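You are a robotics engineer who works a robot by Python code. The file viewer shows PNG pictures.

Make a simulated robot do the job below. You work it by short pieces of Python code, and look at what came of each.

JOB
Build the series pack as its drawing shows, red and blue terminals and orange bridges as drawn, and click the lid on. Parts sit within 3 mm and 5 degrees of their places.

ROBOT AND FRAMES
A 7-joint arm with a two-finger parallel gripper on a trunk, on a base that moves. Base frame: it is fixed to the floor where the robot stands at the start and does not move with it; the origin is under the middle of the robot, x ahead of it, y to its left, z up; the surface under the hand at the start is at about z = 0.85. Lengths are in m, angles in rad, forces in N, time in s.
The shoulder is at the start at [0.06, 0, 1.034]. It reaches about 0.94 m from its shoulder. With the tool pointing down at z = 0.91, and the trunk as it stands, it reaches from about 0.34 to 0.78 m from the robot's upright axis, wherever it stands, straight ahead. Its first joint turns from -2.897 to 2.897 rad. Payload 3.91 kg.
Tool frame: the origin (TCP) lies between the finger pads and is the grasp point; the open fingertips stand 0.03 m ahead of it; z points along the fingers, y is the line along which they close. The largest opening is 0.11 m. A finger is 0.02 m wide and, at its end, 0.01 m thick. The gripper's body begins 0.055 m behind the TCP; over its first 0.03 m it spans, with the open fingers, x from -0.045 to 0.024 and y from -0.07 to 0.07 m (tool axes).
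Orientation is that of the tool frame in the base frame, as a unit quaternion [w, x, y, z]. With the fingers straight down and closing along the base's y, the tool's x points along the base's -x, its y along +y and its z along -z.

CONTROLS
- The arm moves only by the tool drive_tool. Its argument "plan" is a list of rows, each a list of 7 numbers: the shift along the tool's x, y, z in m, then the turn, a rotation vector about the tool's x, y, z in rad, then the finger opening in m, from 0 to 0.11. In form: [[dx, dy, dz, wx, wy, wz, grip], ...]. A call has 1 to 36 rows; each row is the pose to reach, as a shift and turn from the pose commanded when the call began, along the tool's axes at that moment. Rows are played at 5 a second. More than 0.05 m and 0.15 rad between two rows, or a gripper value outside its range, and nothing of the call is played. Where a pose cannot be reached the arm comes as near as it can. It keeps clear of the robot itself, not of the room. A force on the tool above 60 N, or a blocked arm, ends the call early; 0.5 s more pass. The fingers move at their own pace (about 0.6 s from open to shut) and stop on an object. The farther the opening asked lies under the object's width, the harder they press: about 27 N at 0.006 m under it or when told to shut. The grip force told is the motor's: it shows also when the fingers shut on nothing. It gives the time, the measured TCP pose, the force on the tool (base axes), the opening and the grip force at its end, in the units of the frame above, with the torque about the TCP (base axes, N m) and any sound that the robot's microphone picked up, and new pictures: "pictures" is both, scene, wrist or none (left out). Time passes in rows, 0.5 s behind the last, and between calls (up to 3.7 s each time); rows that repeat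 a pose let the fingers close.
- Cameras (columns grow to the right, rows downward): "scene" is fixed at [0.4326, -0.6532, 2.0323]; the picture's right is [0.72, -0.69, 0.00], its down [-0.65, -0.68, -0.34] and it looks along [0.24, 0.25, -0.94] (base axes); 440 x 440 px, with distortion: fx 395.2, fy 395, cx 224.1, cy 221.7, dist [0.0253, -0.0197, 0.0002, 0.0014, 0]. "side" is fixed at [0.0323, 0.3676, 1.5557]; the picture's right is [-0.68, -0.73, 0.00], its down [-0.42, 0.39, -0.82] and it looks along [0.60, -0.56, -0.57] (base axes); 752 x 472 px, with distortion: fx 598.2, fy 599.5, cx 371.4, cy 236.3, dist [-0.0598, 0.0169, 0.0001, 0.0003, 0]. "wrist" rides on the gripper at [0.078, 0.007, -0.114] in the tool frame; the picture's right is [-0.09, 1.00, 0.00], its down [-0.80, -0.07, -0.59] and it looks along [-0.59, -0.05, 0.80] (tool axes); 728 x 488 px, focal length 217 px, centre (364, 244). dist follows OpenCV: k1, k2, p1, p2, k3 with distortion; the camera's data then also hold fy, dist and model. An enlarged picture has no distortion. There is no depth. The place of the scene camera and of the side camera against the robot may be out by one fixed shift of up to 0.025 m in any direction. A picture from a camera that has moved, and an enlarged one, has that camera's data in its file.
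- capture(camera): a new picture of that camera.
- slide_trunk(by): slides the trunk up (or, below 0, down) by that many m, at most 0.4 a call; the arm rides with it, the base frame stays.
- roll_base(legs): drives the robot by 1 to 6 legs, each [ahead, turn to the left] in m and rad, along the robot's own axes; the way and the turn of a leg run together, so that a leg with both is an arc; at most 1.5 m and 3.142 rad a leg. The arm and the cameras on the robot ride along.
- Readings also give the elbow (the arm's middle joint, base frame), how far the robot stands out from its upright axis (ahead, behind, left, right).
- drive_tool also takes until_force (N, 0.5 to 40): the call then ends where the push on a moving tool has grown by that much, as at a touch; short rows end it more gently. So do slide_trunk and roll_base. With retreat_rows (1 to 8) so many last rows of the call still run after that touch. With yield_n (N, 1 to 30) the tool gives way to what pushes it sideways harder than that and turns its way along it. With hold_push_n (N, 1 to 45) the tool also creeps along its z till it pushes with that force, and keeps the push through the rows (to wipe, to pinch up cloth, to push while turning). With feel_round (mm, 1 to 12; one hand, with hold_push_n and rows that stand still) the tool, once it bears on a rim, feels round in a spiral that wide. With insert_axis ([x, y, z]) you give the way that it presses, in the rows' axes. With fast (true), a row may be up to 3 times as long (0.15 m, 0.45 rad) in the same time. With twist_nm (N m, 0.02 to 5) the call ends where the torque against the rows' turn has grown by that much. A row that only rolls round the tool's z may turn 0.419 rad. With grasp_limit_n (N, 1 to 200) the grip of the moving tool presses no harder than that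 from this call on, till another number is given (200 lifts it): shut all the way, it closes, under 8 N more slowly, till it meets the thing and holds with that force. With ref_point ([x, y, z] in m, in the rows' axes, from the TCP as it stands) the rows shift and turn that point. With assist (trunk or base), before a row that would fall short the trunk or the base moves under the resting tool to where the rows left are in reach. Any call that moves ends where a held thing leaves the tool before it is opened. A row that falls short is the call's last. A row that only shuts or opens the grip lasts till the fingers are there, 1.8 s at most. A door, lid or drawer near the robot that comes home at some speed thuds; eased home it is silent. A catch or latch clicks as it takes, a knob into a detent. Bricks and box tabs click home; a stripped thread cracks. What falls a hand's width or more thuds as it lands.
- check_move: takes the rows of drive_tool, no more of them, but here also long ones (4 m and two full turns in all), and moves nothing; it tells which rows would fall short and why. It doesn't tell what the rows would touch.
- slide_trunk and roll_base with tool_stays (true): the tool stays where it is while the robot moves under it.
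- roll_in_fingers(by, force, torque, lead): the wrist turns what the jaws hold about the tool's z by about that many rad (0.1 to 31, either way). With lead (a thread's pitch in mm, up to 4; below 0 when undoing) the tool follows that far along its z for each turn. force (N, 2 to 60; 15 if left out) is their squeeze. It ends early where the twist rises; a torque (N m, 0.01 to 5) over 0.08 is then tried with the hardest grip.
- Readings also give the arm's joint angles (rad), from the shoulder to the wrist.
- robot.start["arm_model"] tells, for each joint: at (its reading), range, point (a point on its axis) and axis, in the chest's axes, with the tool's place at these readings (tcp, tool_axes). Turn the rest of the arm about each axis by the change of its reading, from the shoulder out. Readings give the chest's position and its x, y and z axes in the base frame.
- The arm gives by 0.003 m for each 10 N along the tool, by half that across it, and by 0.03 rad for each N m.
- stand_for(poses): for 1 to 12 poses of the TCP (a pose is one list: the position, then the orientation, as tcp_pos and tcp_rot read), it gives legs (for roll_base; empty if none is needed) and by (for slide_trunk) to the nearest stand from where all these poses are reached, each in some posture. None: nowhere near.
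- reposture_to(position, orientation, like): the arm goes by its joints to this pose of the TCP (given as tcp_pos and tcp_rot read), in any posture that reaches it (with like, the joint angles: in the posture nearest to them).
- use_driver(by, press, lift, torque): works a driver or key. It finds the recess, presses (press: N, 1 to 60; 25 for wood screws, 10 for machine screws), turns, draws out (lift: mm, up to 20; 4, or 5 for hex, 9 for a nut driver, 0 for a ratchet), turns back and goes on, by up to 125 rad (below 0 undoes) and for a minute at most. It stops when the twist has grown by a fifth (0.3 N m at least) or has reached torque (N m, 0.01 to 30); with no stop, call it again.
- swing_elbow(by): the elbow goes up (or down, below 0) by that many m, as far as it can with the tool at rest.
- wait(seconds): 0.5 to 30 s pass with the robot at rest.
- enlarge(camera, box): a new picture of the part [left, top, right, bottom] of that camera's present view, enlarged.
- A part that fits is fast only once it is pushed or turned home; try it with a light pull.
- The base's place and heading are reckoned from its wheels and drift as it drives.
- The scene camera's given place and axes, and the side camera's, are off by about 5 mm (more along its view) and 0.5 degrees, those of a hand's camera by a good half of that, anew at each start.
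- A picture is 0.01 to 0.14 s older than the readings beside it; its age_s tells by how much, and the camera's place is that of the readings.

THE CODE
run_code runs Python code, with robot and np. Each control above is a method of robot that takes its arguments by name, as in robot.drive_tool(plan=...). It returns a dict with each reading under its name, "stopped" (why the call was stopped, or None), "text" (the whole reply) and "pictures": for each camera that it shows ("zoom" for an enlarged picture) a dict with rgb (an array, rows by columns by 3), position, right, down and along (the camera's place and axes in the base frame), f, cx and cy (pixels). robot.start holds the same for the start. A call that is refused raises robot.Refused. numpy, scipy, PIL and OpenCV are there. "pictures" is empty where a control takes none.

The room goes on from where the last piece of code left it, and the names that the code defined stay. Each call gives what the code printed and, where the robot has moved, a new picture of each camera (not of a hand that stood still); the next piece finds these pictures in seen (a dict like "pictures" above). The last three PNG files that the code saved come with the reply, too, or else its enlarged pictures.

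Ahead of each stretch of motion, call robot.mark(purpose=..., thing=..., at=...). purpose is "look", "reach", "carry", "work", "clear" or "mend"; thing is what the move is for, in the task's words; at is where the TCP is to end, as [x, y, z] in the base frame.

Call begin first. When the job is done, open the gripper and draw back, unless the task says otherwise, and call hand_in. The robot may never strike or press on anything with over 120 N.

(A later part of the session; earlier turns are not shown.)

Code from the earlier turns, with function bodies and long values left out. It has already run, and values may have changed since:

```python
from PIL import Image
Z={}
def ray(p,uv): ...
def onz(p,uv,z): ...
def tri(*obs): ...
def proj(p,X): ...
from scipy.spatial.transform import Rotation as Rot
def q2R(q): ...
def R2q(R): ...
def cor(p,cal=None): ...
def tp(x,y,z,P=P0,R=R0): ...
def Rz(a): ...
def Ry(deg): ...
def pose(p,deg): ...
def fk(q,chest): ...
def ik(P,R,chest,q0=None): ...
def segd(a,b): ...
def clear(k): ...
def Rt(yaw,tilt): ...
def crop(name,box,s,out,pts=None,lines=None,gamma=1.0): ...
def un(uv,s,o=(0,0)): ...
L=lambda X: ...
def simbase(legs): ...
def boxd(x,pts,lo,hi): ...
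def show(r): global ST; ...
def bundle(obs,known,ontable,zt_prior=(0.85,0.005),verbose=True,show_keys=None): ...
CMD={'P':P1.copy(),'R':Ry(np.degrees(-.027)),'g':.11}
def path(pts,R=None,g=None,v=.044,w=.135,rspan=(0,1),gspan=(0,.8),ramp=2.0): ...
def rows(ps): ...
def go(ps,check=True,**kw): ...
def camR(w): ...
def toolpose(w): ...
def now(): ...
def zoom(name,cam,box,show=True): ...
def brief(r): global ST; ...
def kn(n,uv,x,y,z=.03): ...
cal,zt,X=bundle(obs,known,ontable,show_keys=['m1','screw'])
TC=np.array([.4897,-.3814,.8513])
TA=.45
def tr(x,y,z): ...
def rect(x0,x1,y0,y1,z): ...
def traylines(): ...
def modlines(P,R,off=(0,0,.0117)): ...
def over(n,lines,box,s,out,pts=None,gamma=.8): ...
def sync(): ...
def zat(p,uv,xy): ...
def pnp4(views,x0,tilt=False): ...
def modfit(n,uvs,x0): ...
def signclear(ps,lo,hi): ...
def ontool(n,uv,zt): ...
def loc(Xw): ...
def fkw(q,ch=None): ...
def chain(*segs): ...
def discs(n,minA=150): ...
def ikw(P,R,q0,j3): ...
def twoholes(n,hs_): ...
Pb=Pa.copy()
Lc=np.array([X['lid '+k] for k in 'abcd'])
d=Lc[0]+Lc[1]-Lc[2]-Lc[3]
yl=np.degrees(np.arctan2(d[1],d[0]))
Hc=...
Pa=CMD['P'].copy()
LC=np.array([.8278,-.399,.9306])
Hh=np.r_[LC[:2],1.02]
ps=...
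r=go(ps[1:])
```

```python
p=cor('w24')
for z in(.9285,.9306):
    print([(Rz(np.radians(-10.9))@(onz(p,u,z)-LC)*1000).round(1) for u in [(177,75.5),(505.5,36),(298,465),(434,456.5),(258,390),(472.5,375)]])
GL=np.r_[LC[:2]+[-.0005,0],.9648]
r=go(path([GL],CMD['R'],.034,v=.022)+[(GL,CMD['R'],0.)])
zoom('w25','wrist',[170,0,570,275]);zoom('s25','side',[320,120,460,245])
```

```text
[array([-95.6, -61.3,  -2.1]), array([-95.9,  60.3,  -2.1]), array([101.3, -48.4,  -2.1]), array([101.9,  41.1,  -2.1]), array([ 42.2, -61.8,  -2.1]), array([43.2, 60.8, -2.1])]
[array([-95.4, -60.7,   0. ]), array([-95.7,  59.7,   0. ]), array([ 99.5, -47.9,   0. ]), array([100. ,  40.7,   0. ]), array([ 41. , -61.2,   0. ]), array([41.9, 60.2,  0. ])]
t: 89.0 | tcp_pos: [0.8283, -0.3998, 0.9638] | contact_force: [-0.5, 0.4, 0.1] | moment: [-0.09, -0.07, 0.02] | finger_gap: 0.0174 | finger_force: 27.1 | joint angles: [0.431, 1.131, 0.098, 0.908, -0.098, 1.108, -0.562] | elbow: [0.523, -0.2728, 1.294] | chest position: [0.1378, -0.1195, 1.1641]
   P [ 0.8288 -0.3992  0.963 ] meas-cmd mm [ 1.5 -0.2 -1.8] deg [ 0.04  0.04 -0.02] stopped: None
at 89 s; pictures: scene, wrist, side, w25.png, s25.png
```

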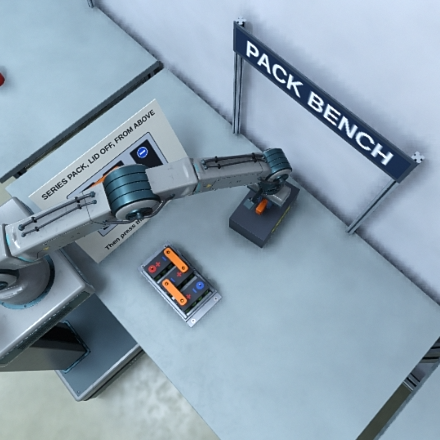

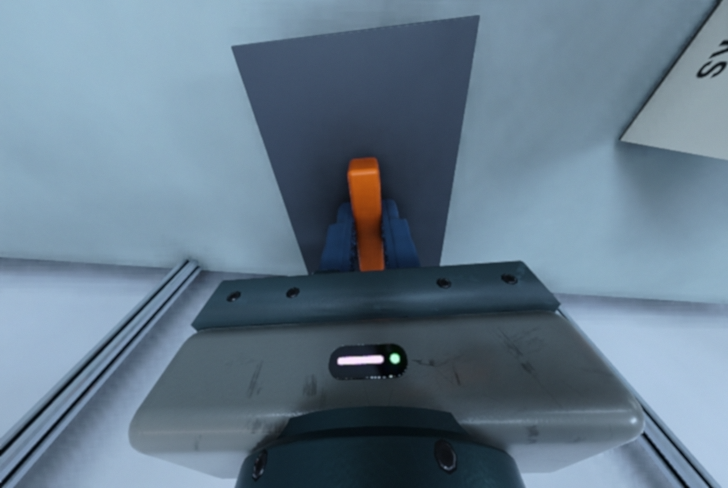

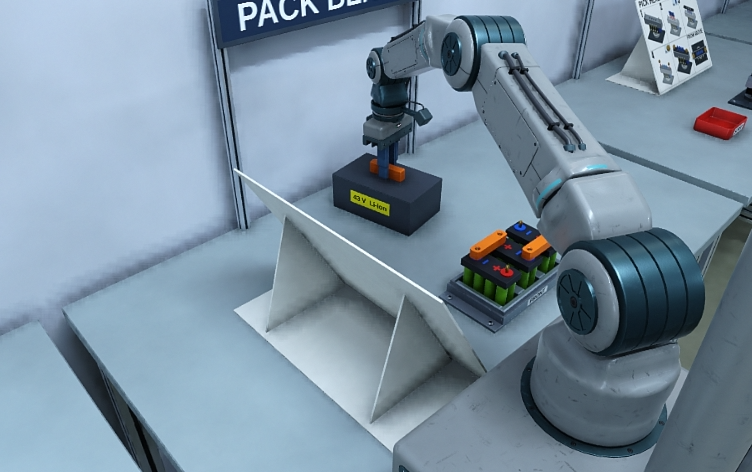

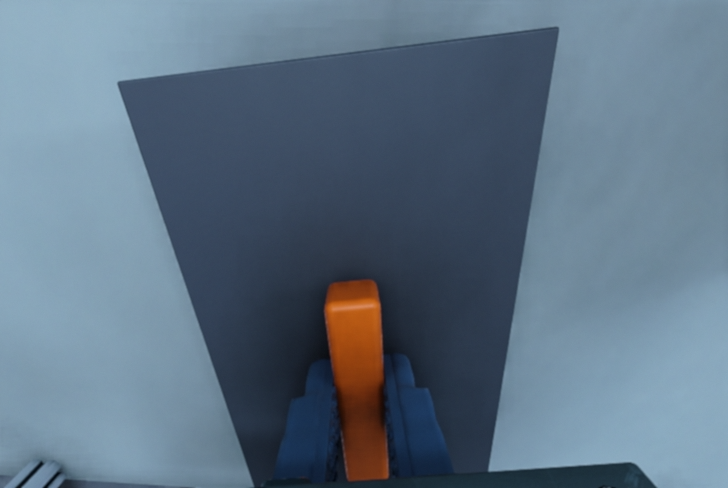

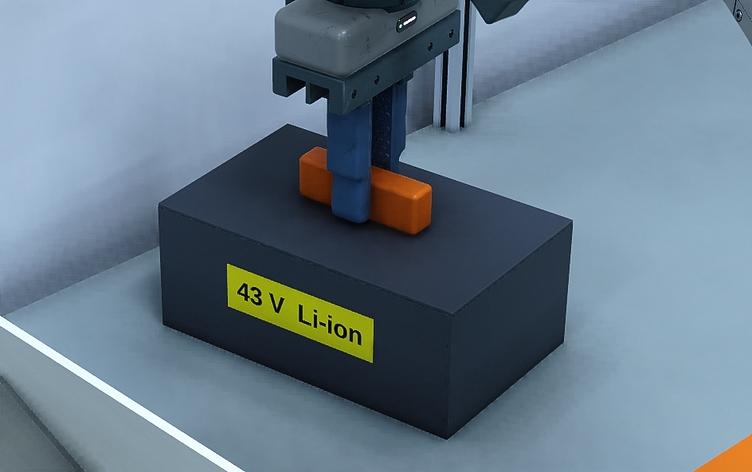

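```python
for zt_ in(.0325,.0335,.0345):
    print([(ontool('w25',u,zt_)[0]*1000).round(1) for u in [(117,82),(559,26.5),(252,484),(489,469)]])
Hh=tr(.0004,-.0003,.232);R=Ry(TA-90)
ps=chain(lambda:path([GL+[0,0,.10],[.66,-.39,1.125],Hh+[0,0,.04],Hh],R,0.,v=.04,w=.125,rspan=(.15,.9)),lambda:path([np.r_[Hh[:2],1.006]],v=.022,ramp=1.5))
print(len(ps));print(np.array([p[0] for p in ps])[::3])
robot.mark(purpose='carry',thing='lid',at=list(map(float,tr(0,0,.133))))
r=go(ps)
zoom('w26','wrist',[170,0,570,275]);zoom('s26','side',[435,215,585,335]);zoom('c26','scene',[130,232,230,332])
```

```text
[array([ 96.7, -59.8,  32.5]), array([96.9, 59.6, 32.5]), array([-57.9, -60.4,  32.5]), array([-58.5,  60.3,  32.5])]
[array([ 96.8, -60.2,  33.5]), array([97. , 60. , 33.5]), array([-58.9, -60.9,  33.5]), array([-59.4,  60.7,  33.5])]
[array([ 96.9, -60.7,  34.5]), array([97.2, 60.4, 34.5]), array([-59.8, -61.3,  34.5]), array([-60.4,  61.1,  34.5])]
24
[[ 0.8271 -0.399   0.9747]
 [ 0.7999 -0.3975  1.0563]
 [ 0.7427 -0.3944  1.0952]
 [ 0.6753 -0.3909  1.1143]
 [ 0.6058 -0.3874  1.1234]
 [ 0.5358 -0.3839  1.1209]
 [ 0.4901 -0.3817  1.0833]
 [ 0.4901 -0.3817  1.0341]]
t: 94.2 | tcp_pos: [0.4909, -0.3825, 1.006] | contact_force: [-0.2, 0.6, -1.6] | moment: [0.0, 0.02, -0.02] | finger_gap: 0.0176 | finger_force: 26.8 | joint angles: [0.492, 0.426, -0.246, 2.213, 0.209, 0.527, 0.639] | elbow: [0.3571, -0.2246, 1.4949] | chest position: [0.1378, -0.1194, 1.1642]
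   P [ 0.4919 -0.3806  1.0047] meas-cmd mm [ 1.8  1.1 -1.3] deg [ 0.27 -0.07 -0.11] stopped: None
at 94 s; pictures: scene, wrist, side, w26.png, s26.png, c26.png
```

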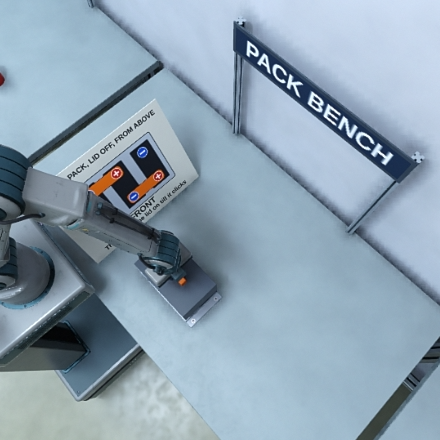

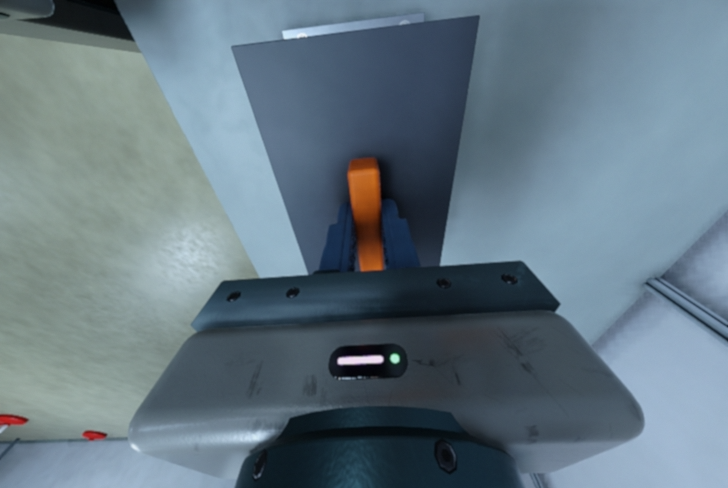

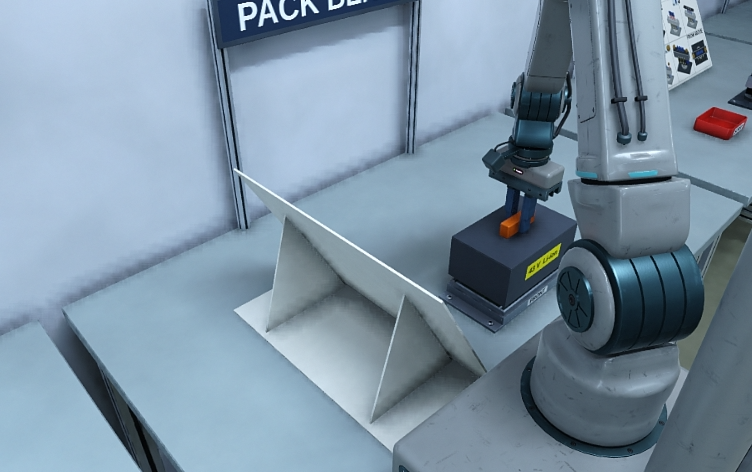

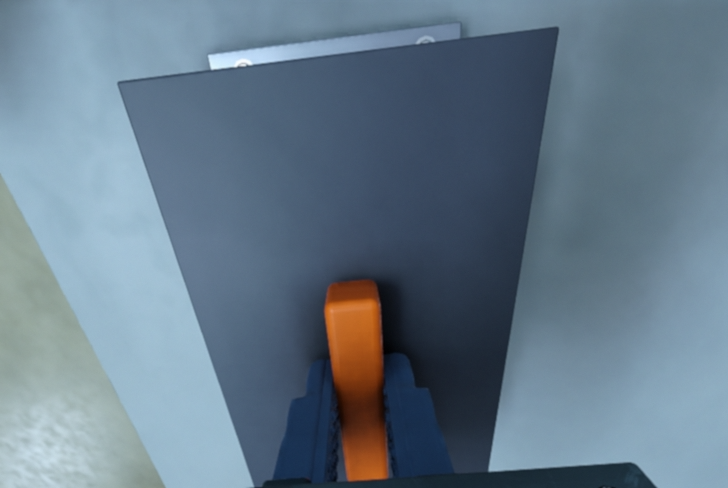

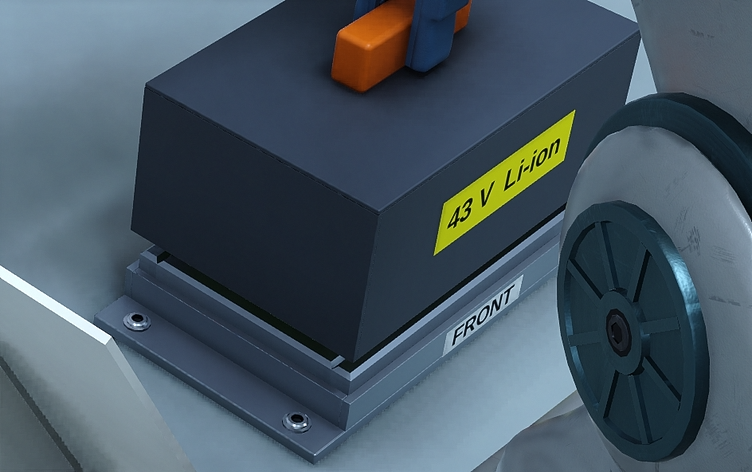

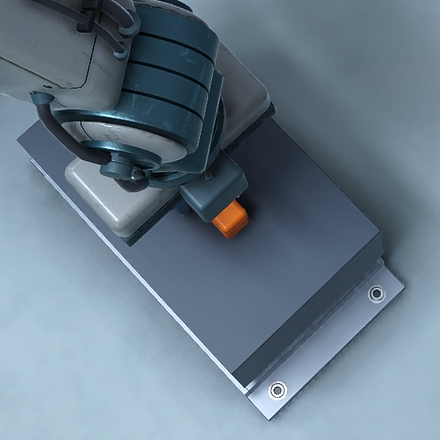

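```python
a_,b_,h_=.0604,.0987,.0797
V=[('c26',(18,136),(-a_,b_,h_)),('c26',(231,375),(-a_,-b_,h_)),('c26',(380,231),(a_,-b_,h_)),('c26',(246,388),(-a_,-b_,0)),('c26',(384,254),(a_,-b_,0)),
   ('s26',(146,82),(a_,b_,h_)),('s26',(378,211),(-a_,b_,h_)),('s26',(131,230),(a_,b_,0)),('s26',(351,366),(-a_,b_,0))]
x,e=pnp4(V,np.r_[tr(0,0,.04),TA],tilt=True);print(loc(x[:3]),x[3:],e)
VT=[('c26',(377,294),(.0449,-.1112,.007)),('c26',(278,390),(-.0449,-.1112,.007)),('tray',un((467,149),3),(.0449,.1112,.007)),('tray',un((171,415),3),(-.0449,.1112,.007)),('s26',(137,317.5),(.0449,.1112,.007)),('s26',(296.5,419),(-.0449,.1112,.007))]
xt,e=pnp4(VT,np.r_[TC,TA]);print('tray',loc(xt[:3]),xt[3],e)
print('wrist lid',[loc(ontool('w26',u,.034)[1]) for u in [(117,82),(559,26.5)]],'flange',[loc(onz(cor('w26'),u,.854)) for u in [(208,54.5),(459.5,23.5)]])
Rl=Rot.from_rotvec(np.radians([x[4],x[5],0])).as_matrix()@Rz(np.radians(x[3]))
Ls=[(x[:3]+Rl@np.array(a),x[:3]+Rl@np.array(b)) for a,b in rect(-a_,a_,-b_,b_,0)+rect(-a_,a_,-b_,b_,h_)]
over('c26',Ls,[0,100,440,440],3,'a.png');over('s26',Ls,[80,0,680,472],2.2,'b.png')
```

```text
[ 2.2  -0.97 39.6 ] [ 0.3131  0.5681 -0.3429] 1.41
tray [ 0.03 -0.31  0.74] 0.45936757413388185 0.42
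wrist lid [array([-57.99,  97.94, 119.81]), array([ 62.61,  97.92, 119.96])] flange [array([-60.77, 120.27,   2.7 ]), array([ 61.23, 119.9 ,   2.7 ])]
at 94 s; pictures: a.png, b.png
```

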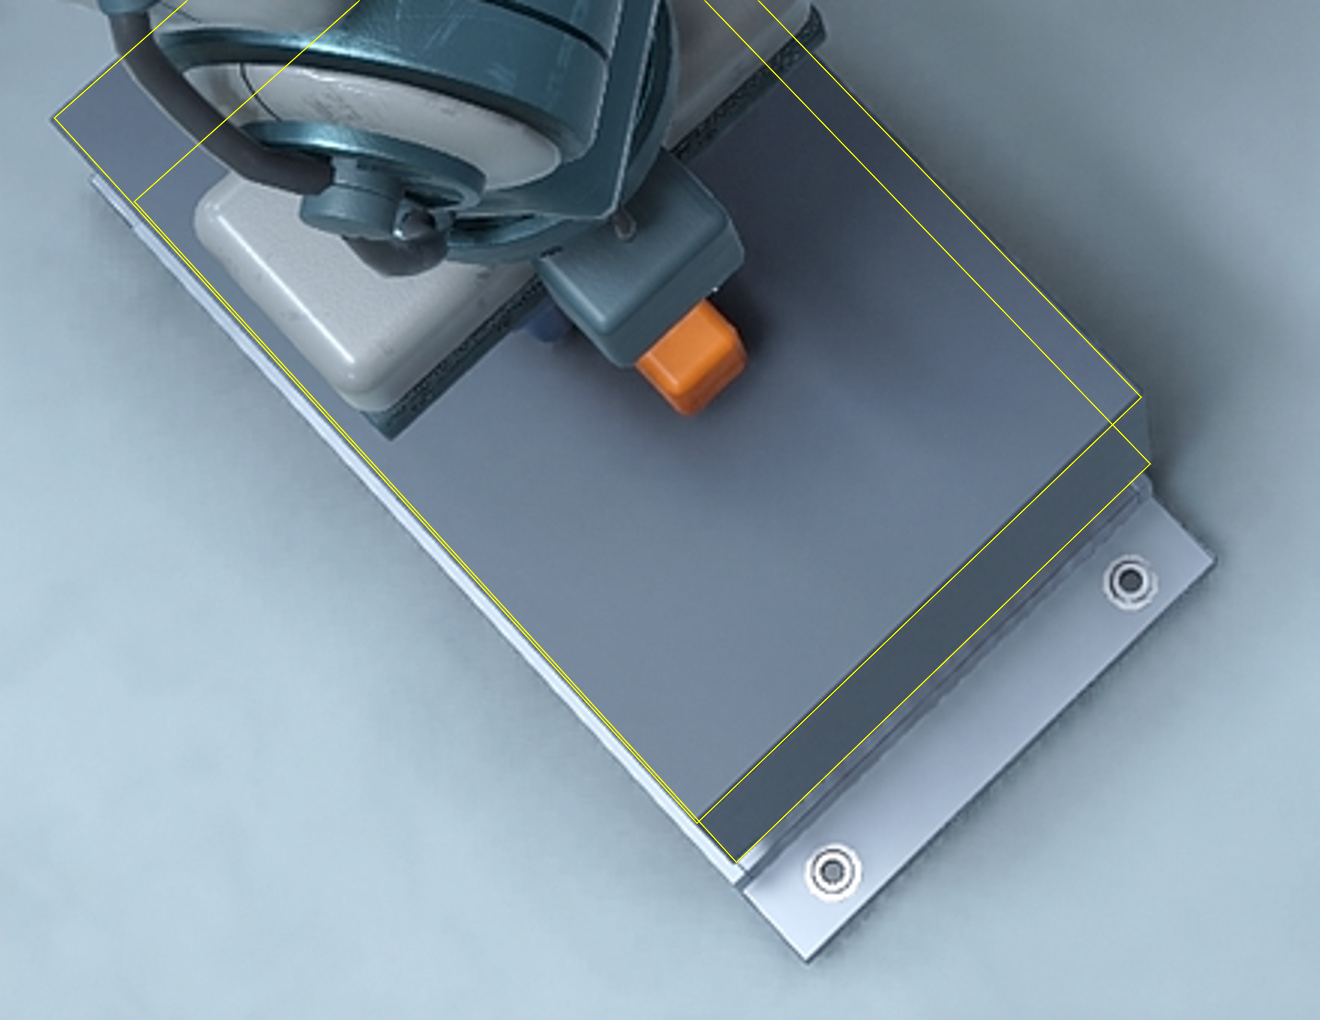

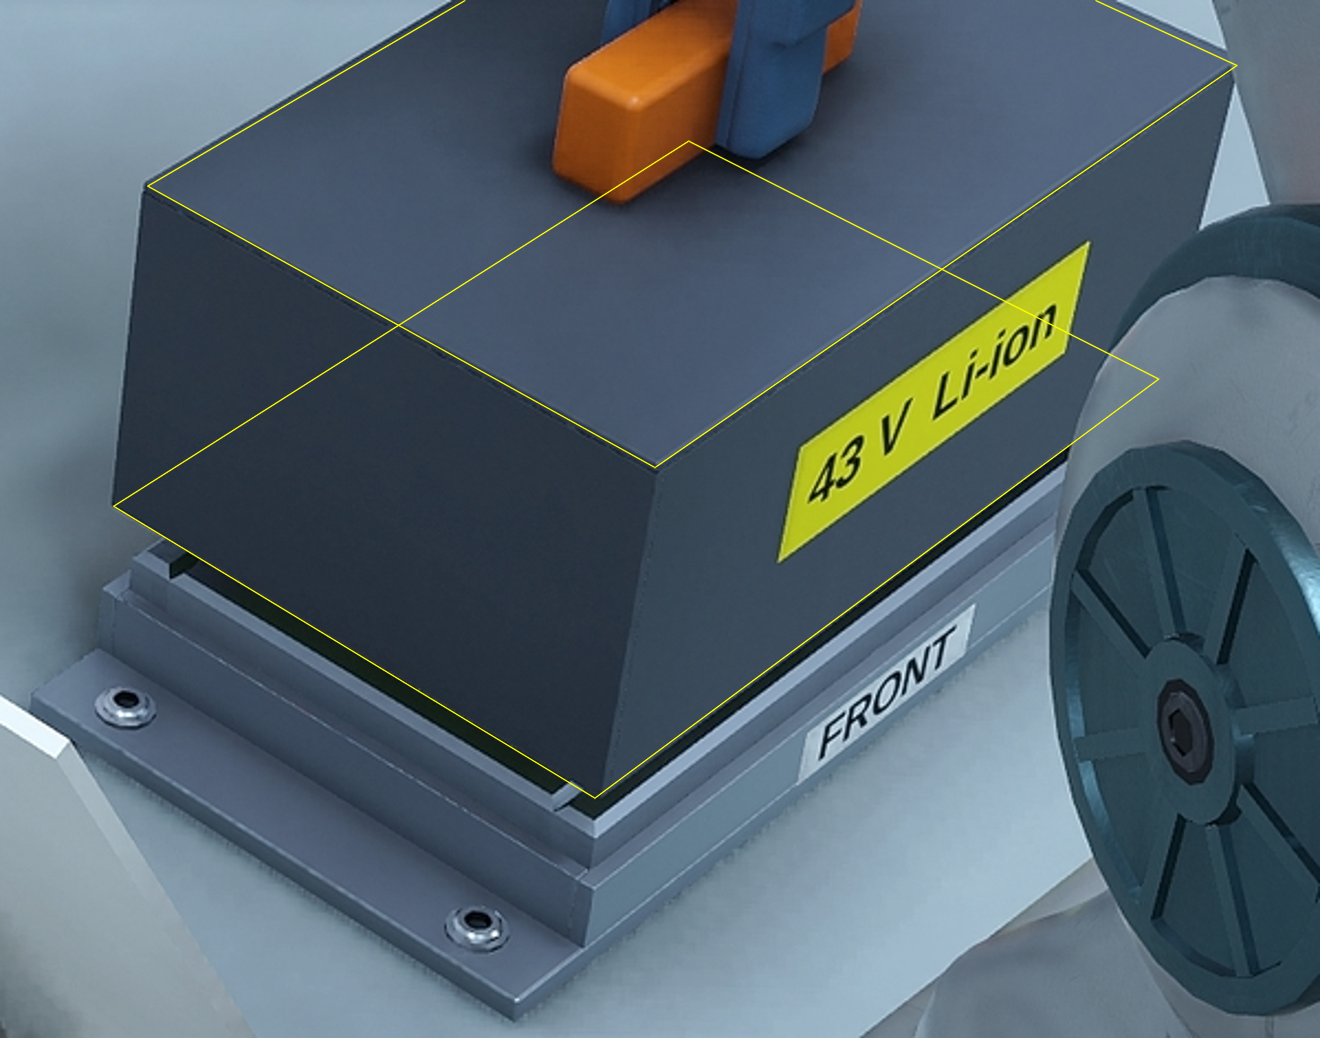

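```python
R=Rot.from_rotvec(np.radians([-.27,.08,.08])).as_matrix()@CMD['R']
Pa=CMD['P']+[-.0017,.0011,-.003];Pb=Pa.copy();Pb[2]=.984
ps=[(Pa,R,0.)]+[(Pa+(Pb-Pa)*t,R,0.) for t in np.linspace(0,1,7)[1:]]
r=go(ps,until_force=18)
zoom('s27','side',[435,215,585,335]);zoom('c27','scene',[130,232,230,332])
```

```text
t: 95.8 | tcp_pos: [0.4881, -0.3816, 0.9868] | contact_force: [-0.2, -0.1, 7.9] | moment: [0.2, 0.12, 0.06] | finger_gap: 0.0176 | finger_force: 27.3 | joint angles: [0.504, 0.466, -0.229, 2.227, 0.227, 0.469, 0.625] | elbow: [0.3694, -0.2328, 1.4869] | chest position: [0.1375, -0.1194, 1.1644]
   P [ 0.4889 -0.3794  0.9864] meas-cmd mm [0.5 1.2 2.4] deg [ 0.2  -0.18 -0.17] stopped: None
at 96 s; pictures: scene, wrist, side, s27.png, c27.png
```

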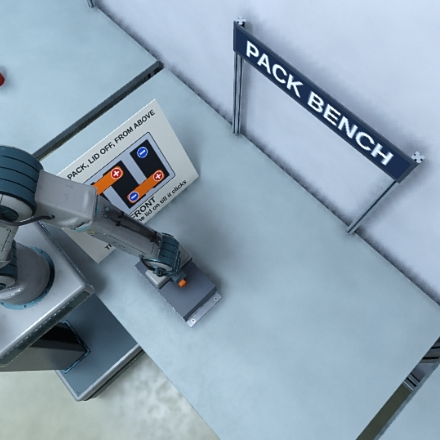

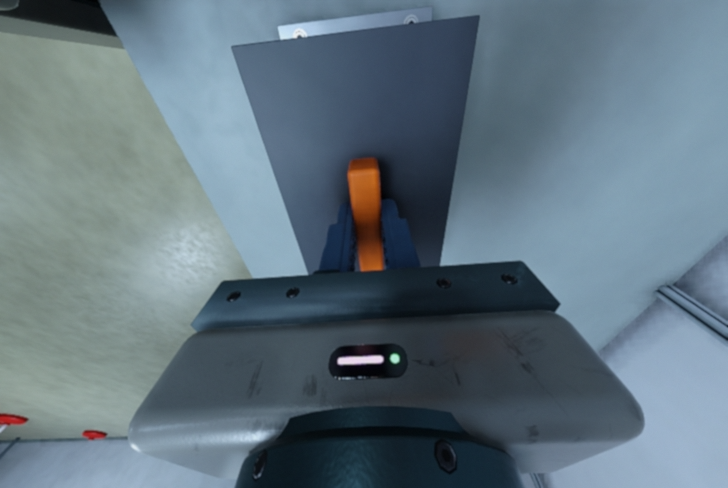

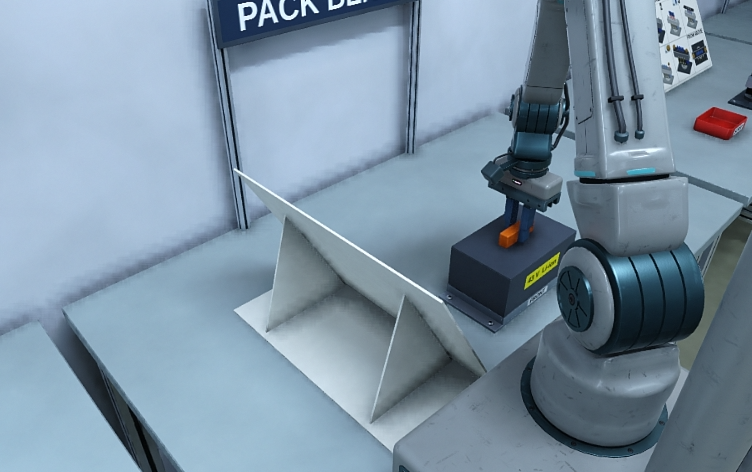

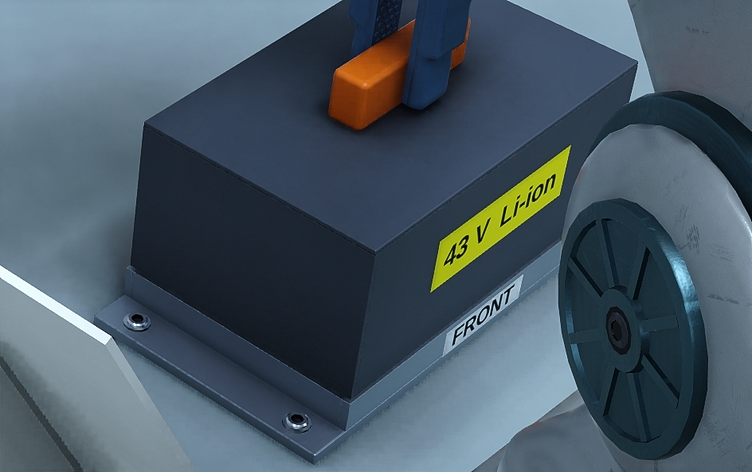

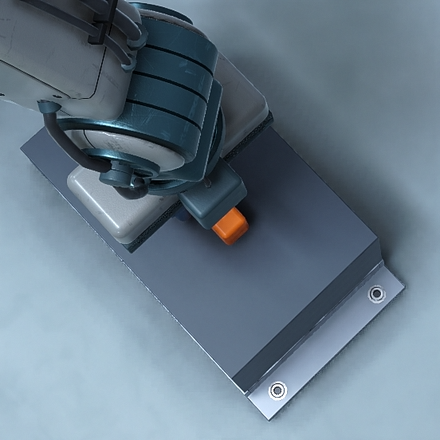

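```python
robot.mark(purpose='work',thing='lid',at=list(map(float,tr(0,0,.133))))
Pa=CMD['P'].copy()
r=go([(Pa+[0,0,-d],CMD['R'],0.) for d in (.002,.004,.006,.008,.0095)])
print(r['text'])
zoom('s28','side',[435,215,585,335])
```

```text
t: 97.2 | tcp_pos: [0.4887, -0.3807, 0.9847] | contact_force: [0.0, 0.1, 26.6] | moment: [-0.01, 0.16, 0.04] | finger_gap: 0.0179 | finger_force: 26.3 | joint angles: [0.497, 0.471, -0.234, 2.229, 0.227, 0.454, 0.628] | elbow: [0.368, -0.2306, 1.4879] | chest position: [0.1369, -0.1192, 1.1635] | heard: snap
   P [ 0.4888 -0.3808  0.984 ] meas-cmd mm [ 0.4 -0.2  9.5] deg [-0.38 -0.19 -0.17] stopped: None
t: 97.2
tcp_pos: [0.4887, -0.3807, 0.9847]
tcp_rot: [0.004, 0.705, 0.71, -0.003]
contact_force: [0.0, 0.1, 26.6]
moment: [-0.01, 0.16, 0.04]
finger_gap: 0.0179
finger_force: 26.3
joint angles: [0.497, 0.471, -0.234, 2.229, 0.227, 0.454, 0.628]
elbow: [0.368, -0.2306, 1.4879]
joints allow a turn about the tool's z of: [3.142, -4.887]
trunk travel left (down, up): [-0.609, 0.001]
robot x, y, heading: [0.1368, -0.1213, -0.028]
stands out: [0.415, 0.253, 0.258, 0.31]
chest position: [0.1369, -0.1192, 1.1635]
chest axes: [[0.9997, -0.0263, 0.001], [0.0263, 0.9997, -0.0009], [-0.0009, 0.0009, 1.0]]
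heard: snap
at 97 s; pictures: scene, wrist, side, s28.png
```

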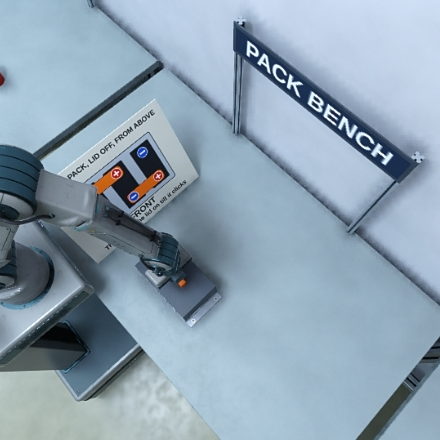

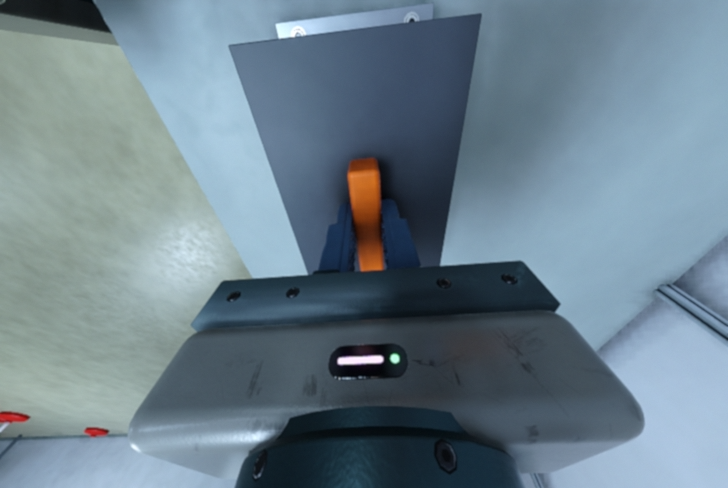

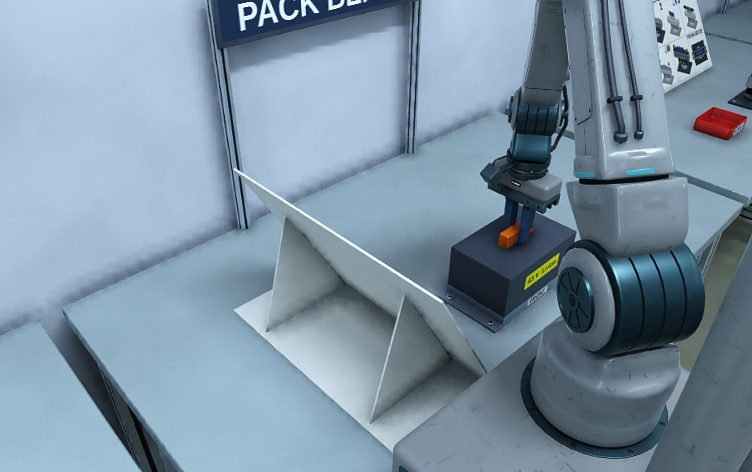

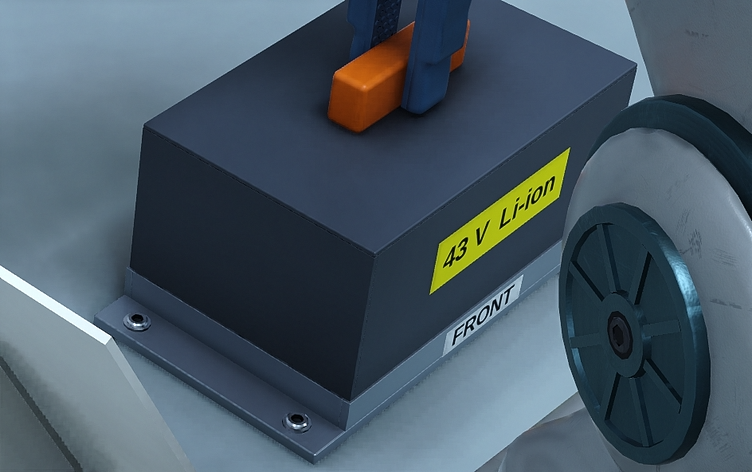

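```python
Pa=CMD['P'].copy()
r=go([(np.r_[Pa[:2],z],CMD['R'],0.) for z in (.980,.9845,.9868)])
zoom('s29','side',[435,215,585,335])
```

```text
t: 97.9 | tcp_pos: [0.4887, -0.3807, 0.9847] | contact_force: [-0.4, 1.2, -6.3] | moment: [-0.3, -0.07, 0.04] | finger_gap: 0.0176 | finger_force: 26.9 | joint angles: [0.496, 0.466, -0.234, 2.234, 0.225, 0.454, 0.628] | elbow: [0.3721, -0.2311, 1.4882] | chest position: [0.1385, -0.1185, 1.1642]
   P [ 0.4887 -0.3809  0.9839] meas-cmd mm [ 0.3 -0.3 -2.9] deg [-0.35 -0.15 -0.16] stopped: None
at 98 s; pictures: scene, wrist, side, s29.png
```

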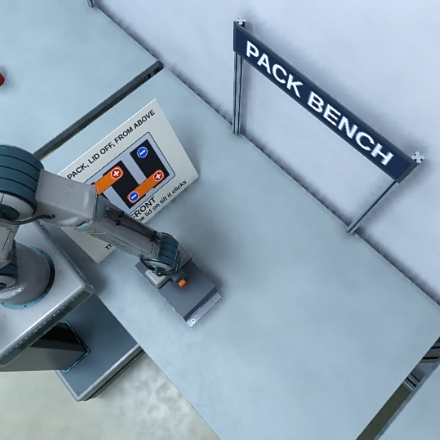

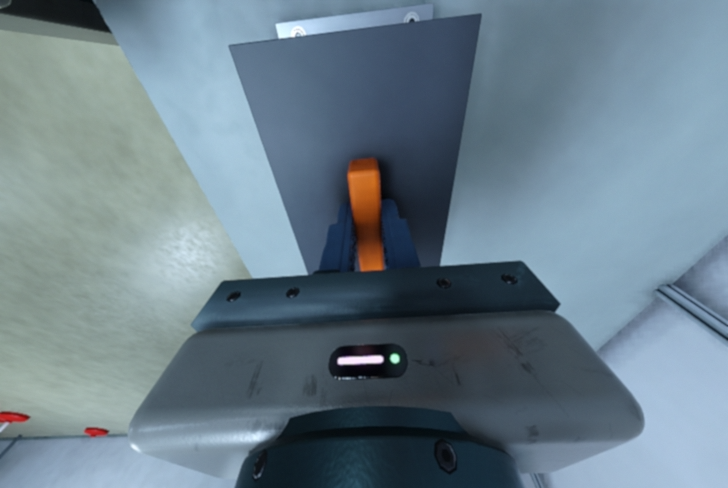

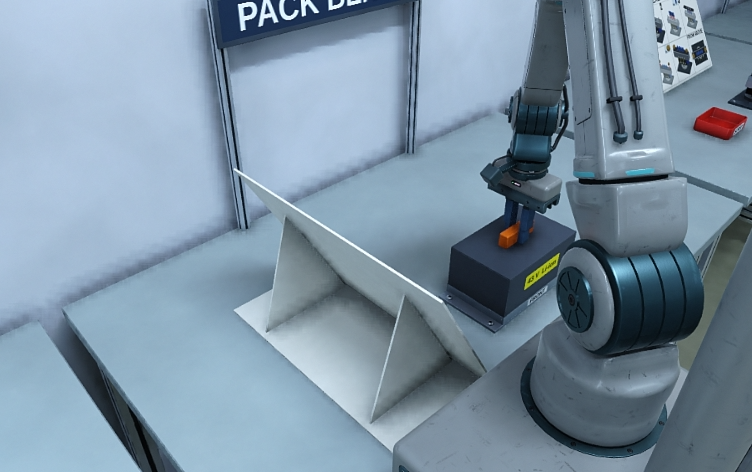

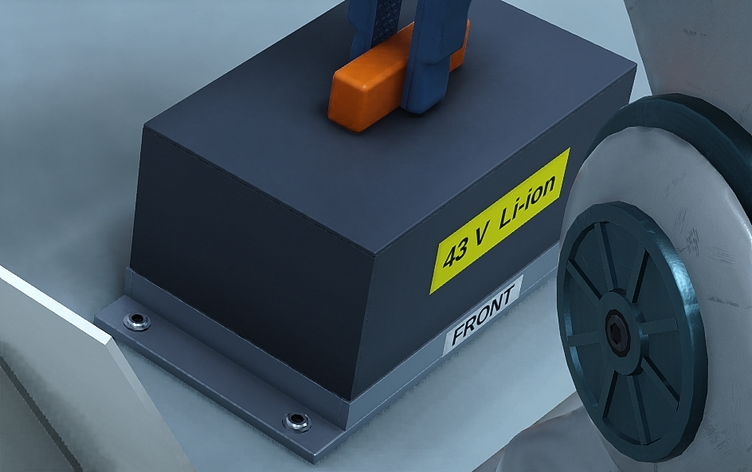

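```python
Pa=CMD['P'].copy();Pe=np.array([.47,-.37,1.19])
robot.mark(purpose='clear',thing='lid',at=list(map(float,Pe)))
r=go([(Pa,CMD['R'],.05)])
assert r['finger_gap']>.04
r=go(path([Pa+[0,0,.1],Pe],g=.11,v=.04))
zoom('s30','side',[435,215,585,335]);zoom('c30','scene',[130,232,230,332])
zoom('s30_sign','side',[200,150,540,472],show=False)
Image.fromarray(((Z['s30_sign']['rgb'].astype(int)+Z['s_sign']['rgb'])//2).astype(np.uint8)).save('blend.png')
```

```text
t: 98.9 | tcp_pos: [0.4889, -0.3809, 0.985] | contact_force: [-0.8, 0.3, -0.6] | mean force: [-0.49, 0.18, -0.82] | moment: [0.0, -0.01, 0.01] | finger_gap: 0.0496 | finger_force: 0.1 | joint angles: [0.496, 0.468, -0.234, 2.232, 0.225, 0.456, 0.628] | elbow: [0.3721, -0.2311, 1.4882] | chest position: [0.1383, -0.1184, 1.1646]
   P [ 0.489  -0.381   0.9841] meas-cmd mm [ 0.6 -0.4 -2.7] deg [-0.33 -0.13 -0.15] stopped: None
t: 101.0 | tcp_pos: [0.4688, -0.3704, 1.1916] | contact_force: [0.3, -0.3, 0.5] | moment: [-0.05, 0.0, -0.02] | finger_gap: 0.1097 | finger_force: 0.0 | joint angles: [0.375, 0.031, -0.347, 2.08, 0.007, 1.03, 0.813] | elbow: [0.2386, -0.1515, 1.5404] | chest position: [0.1381, -0.1183, 1.1646]
   P [ 0.4694 -0.3704  1.189 ] meas-cmd mm [-0.6 -0.4 -1. ] deg [ 0.04 -0.01 -0.22] stopped: None
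at 101 s; pictures: scene, wrist, side, s30.png, c30.png, blend.png
```

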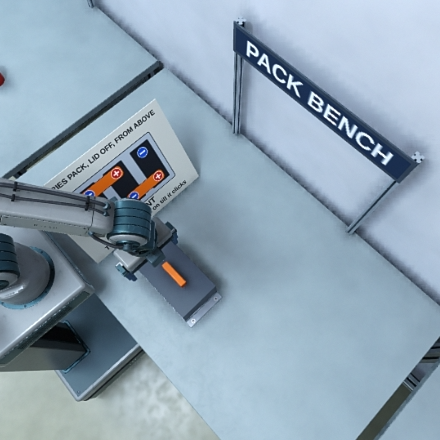

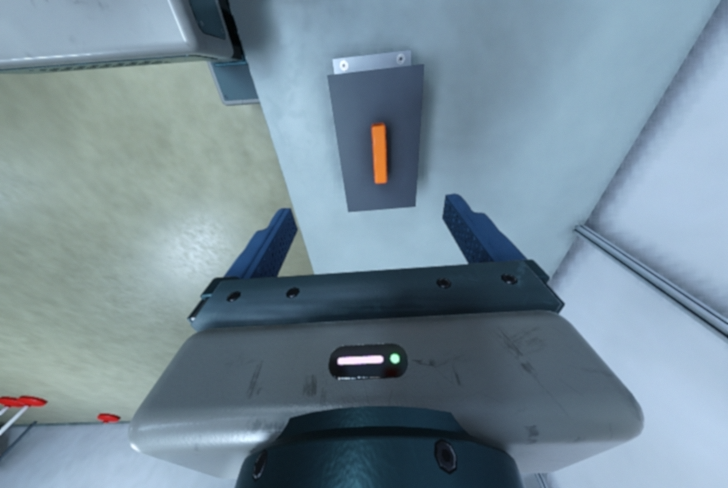

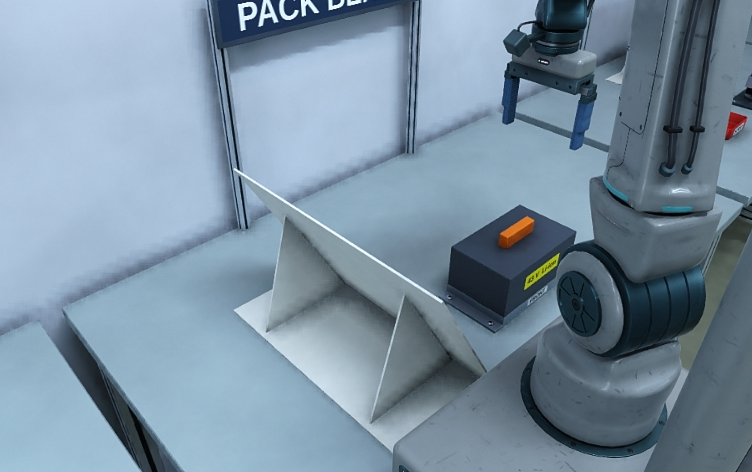

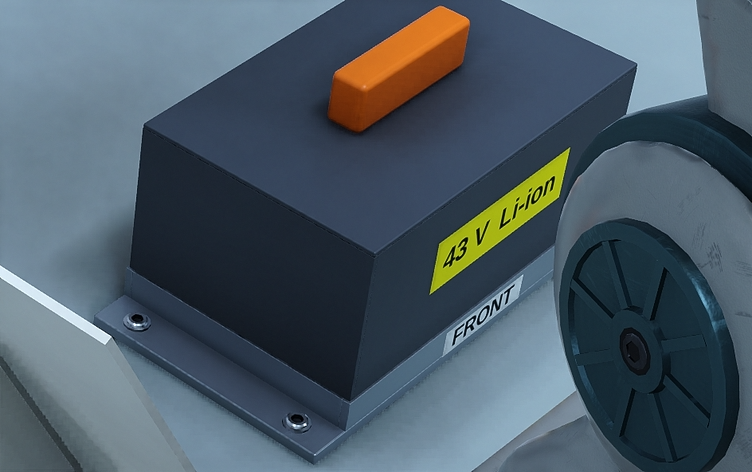

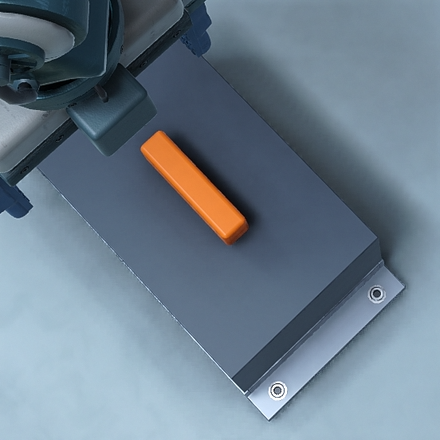

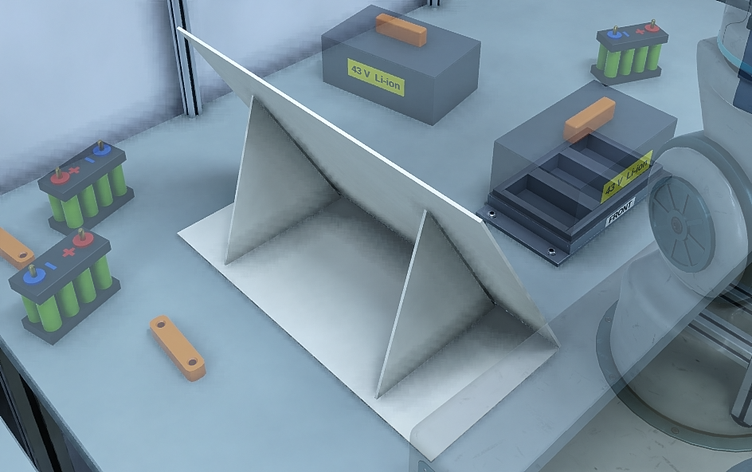

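Request:
hand_in()

```text
Handed in.
```

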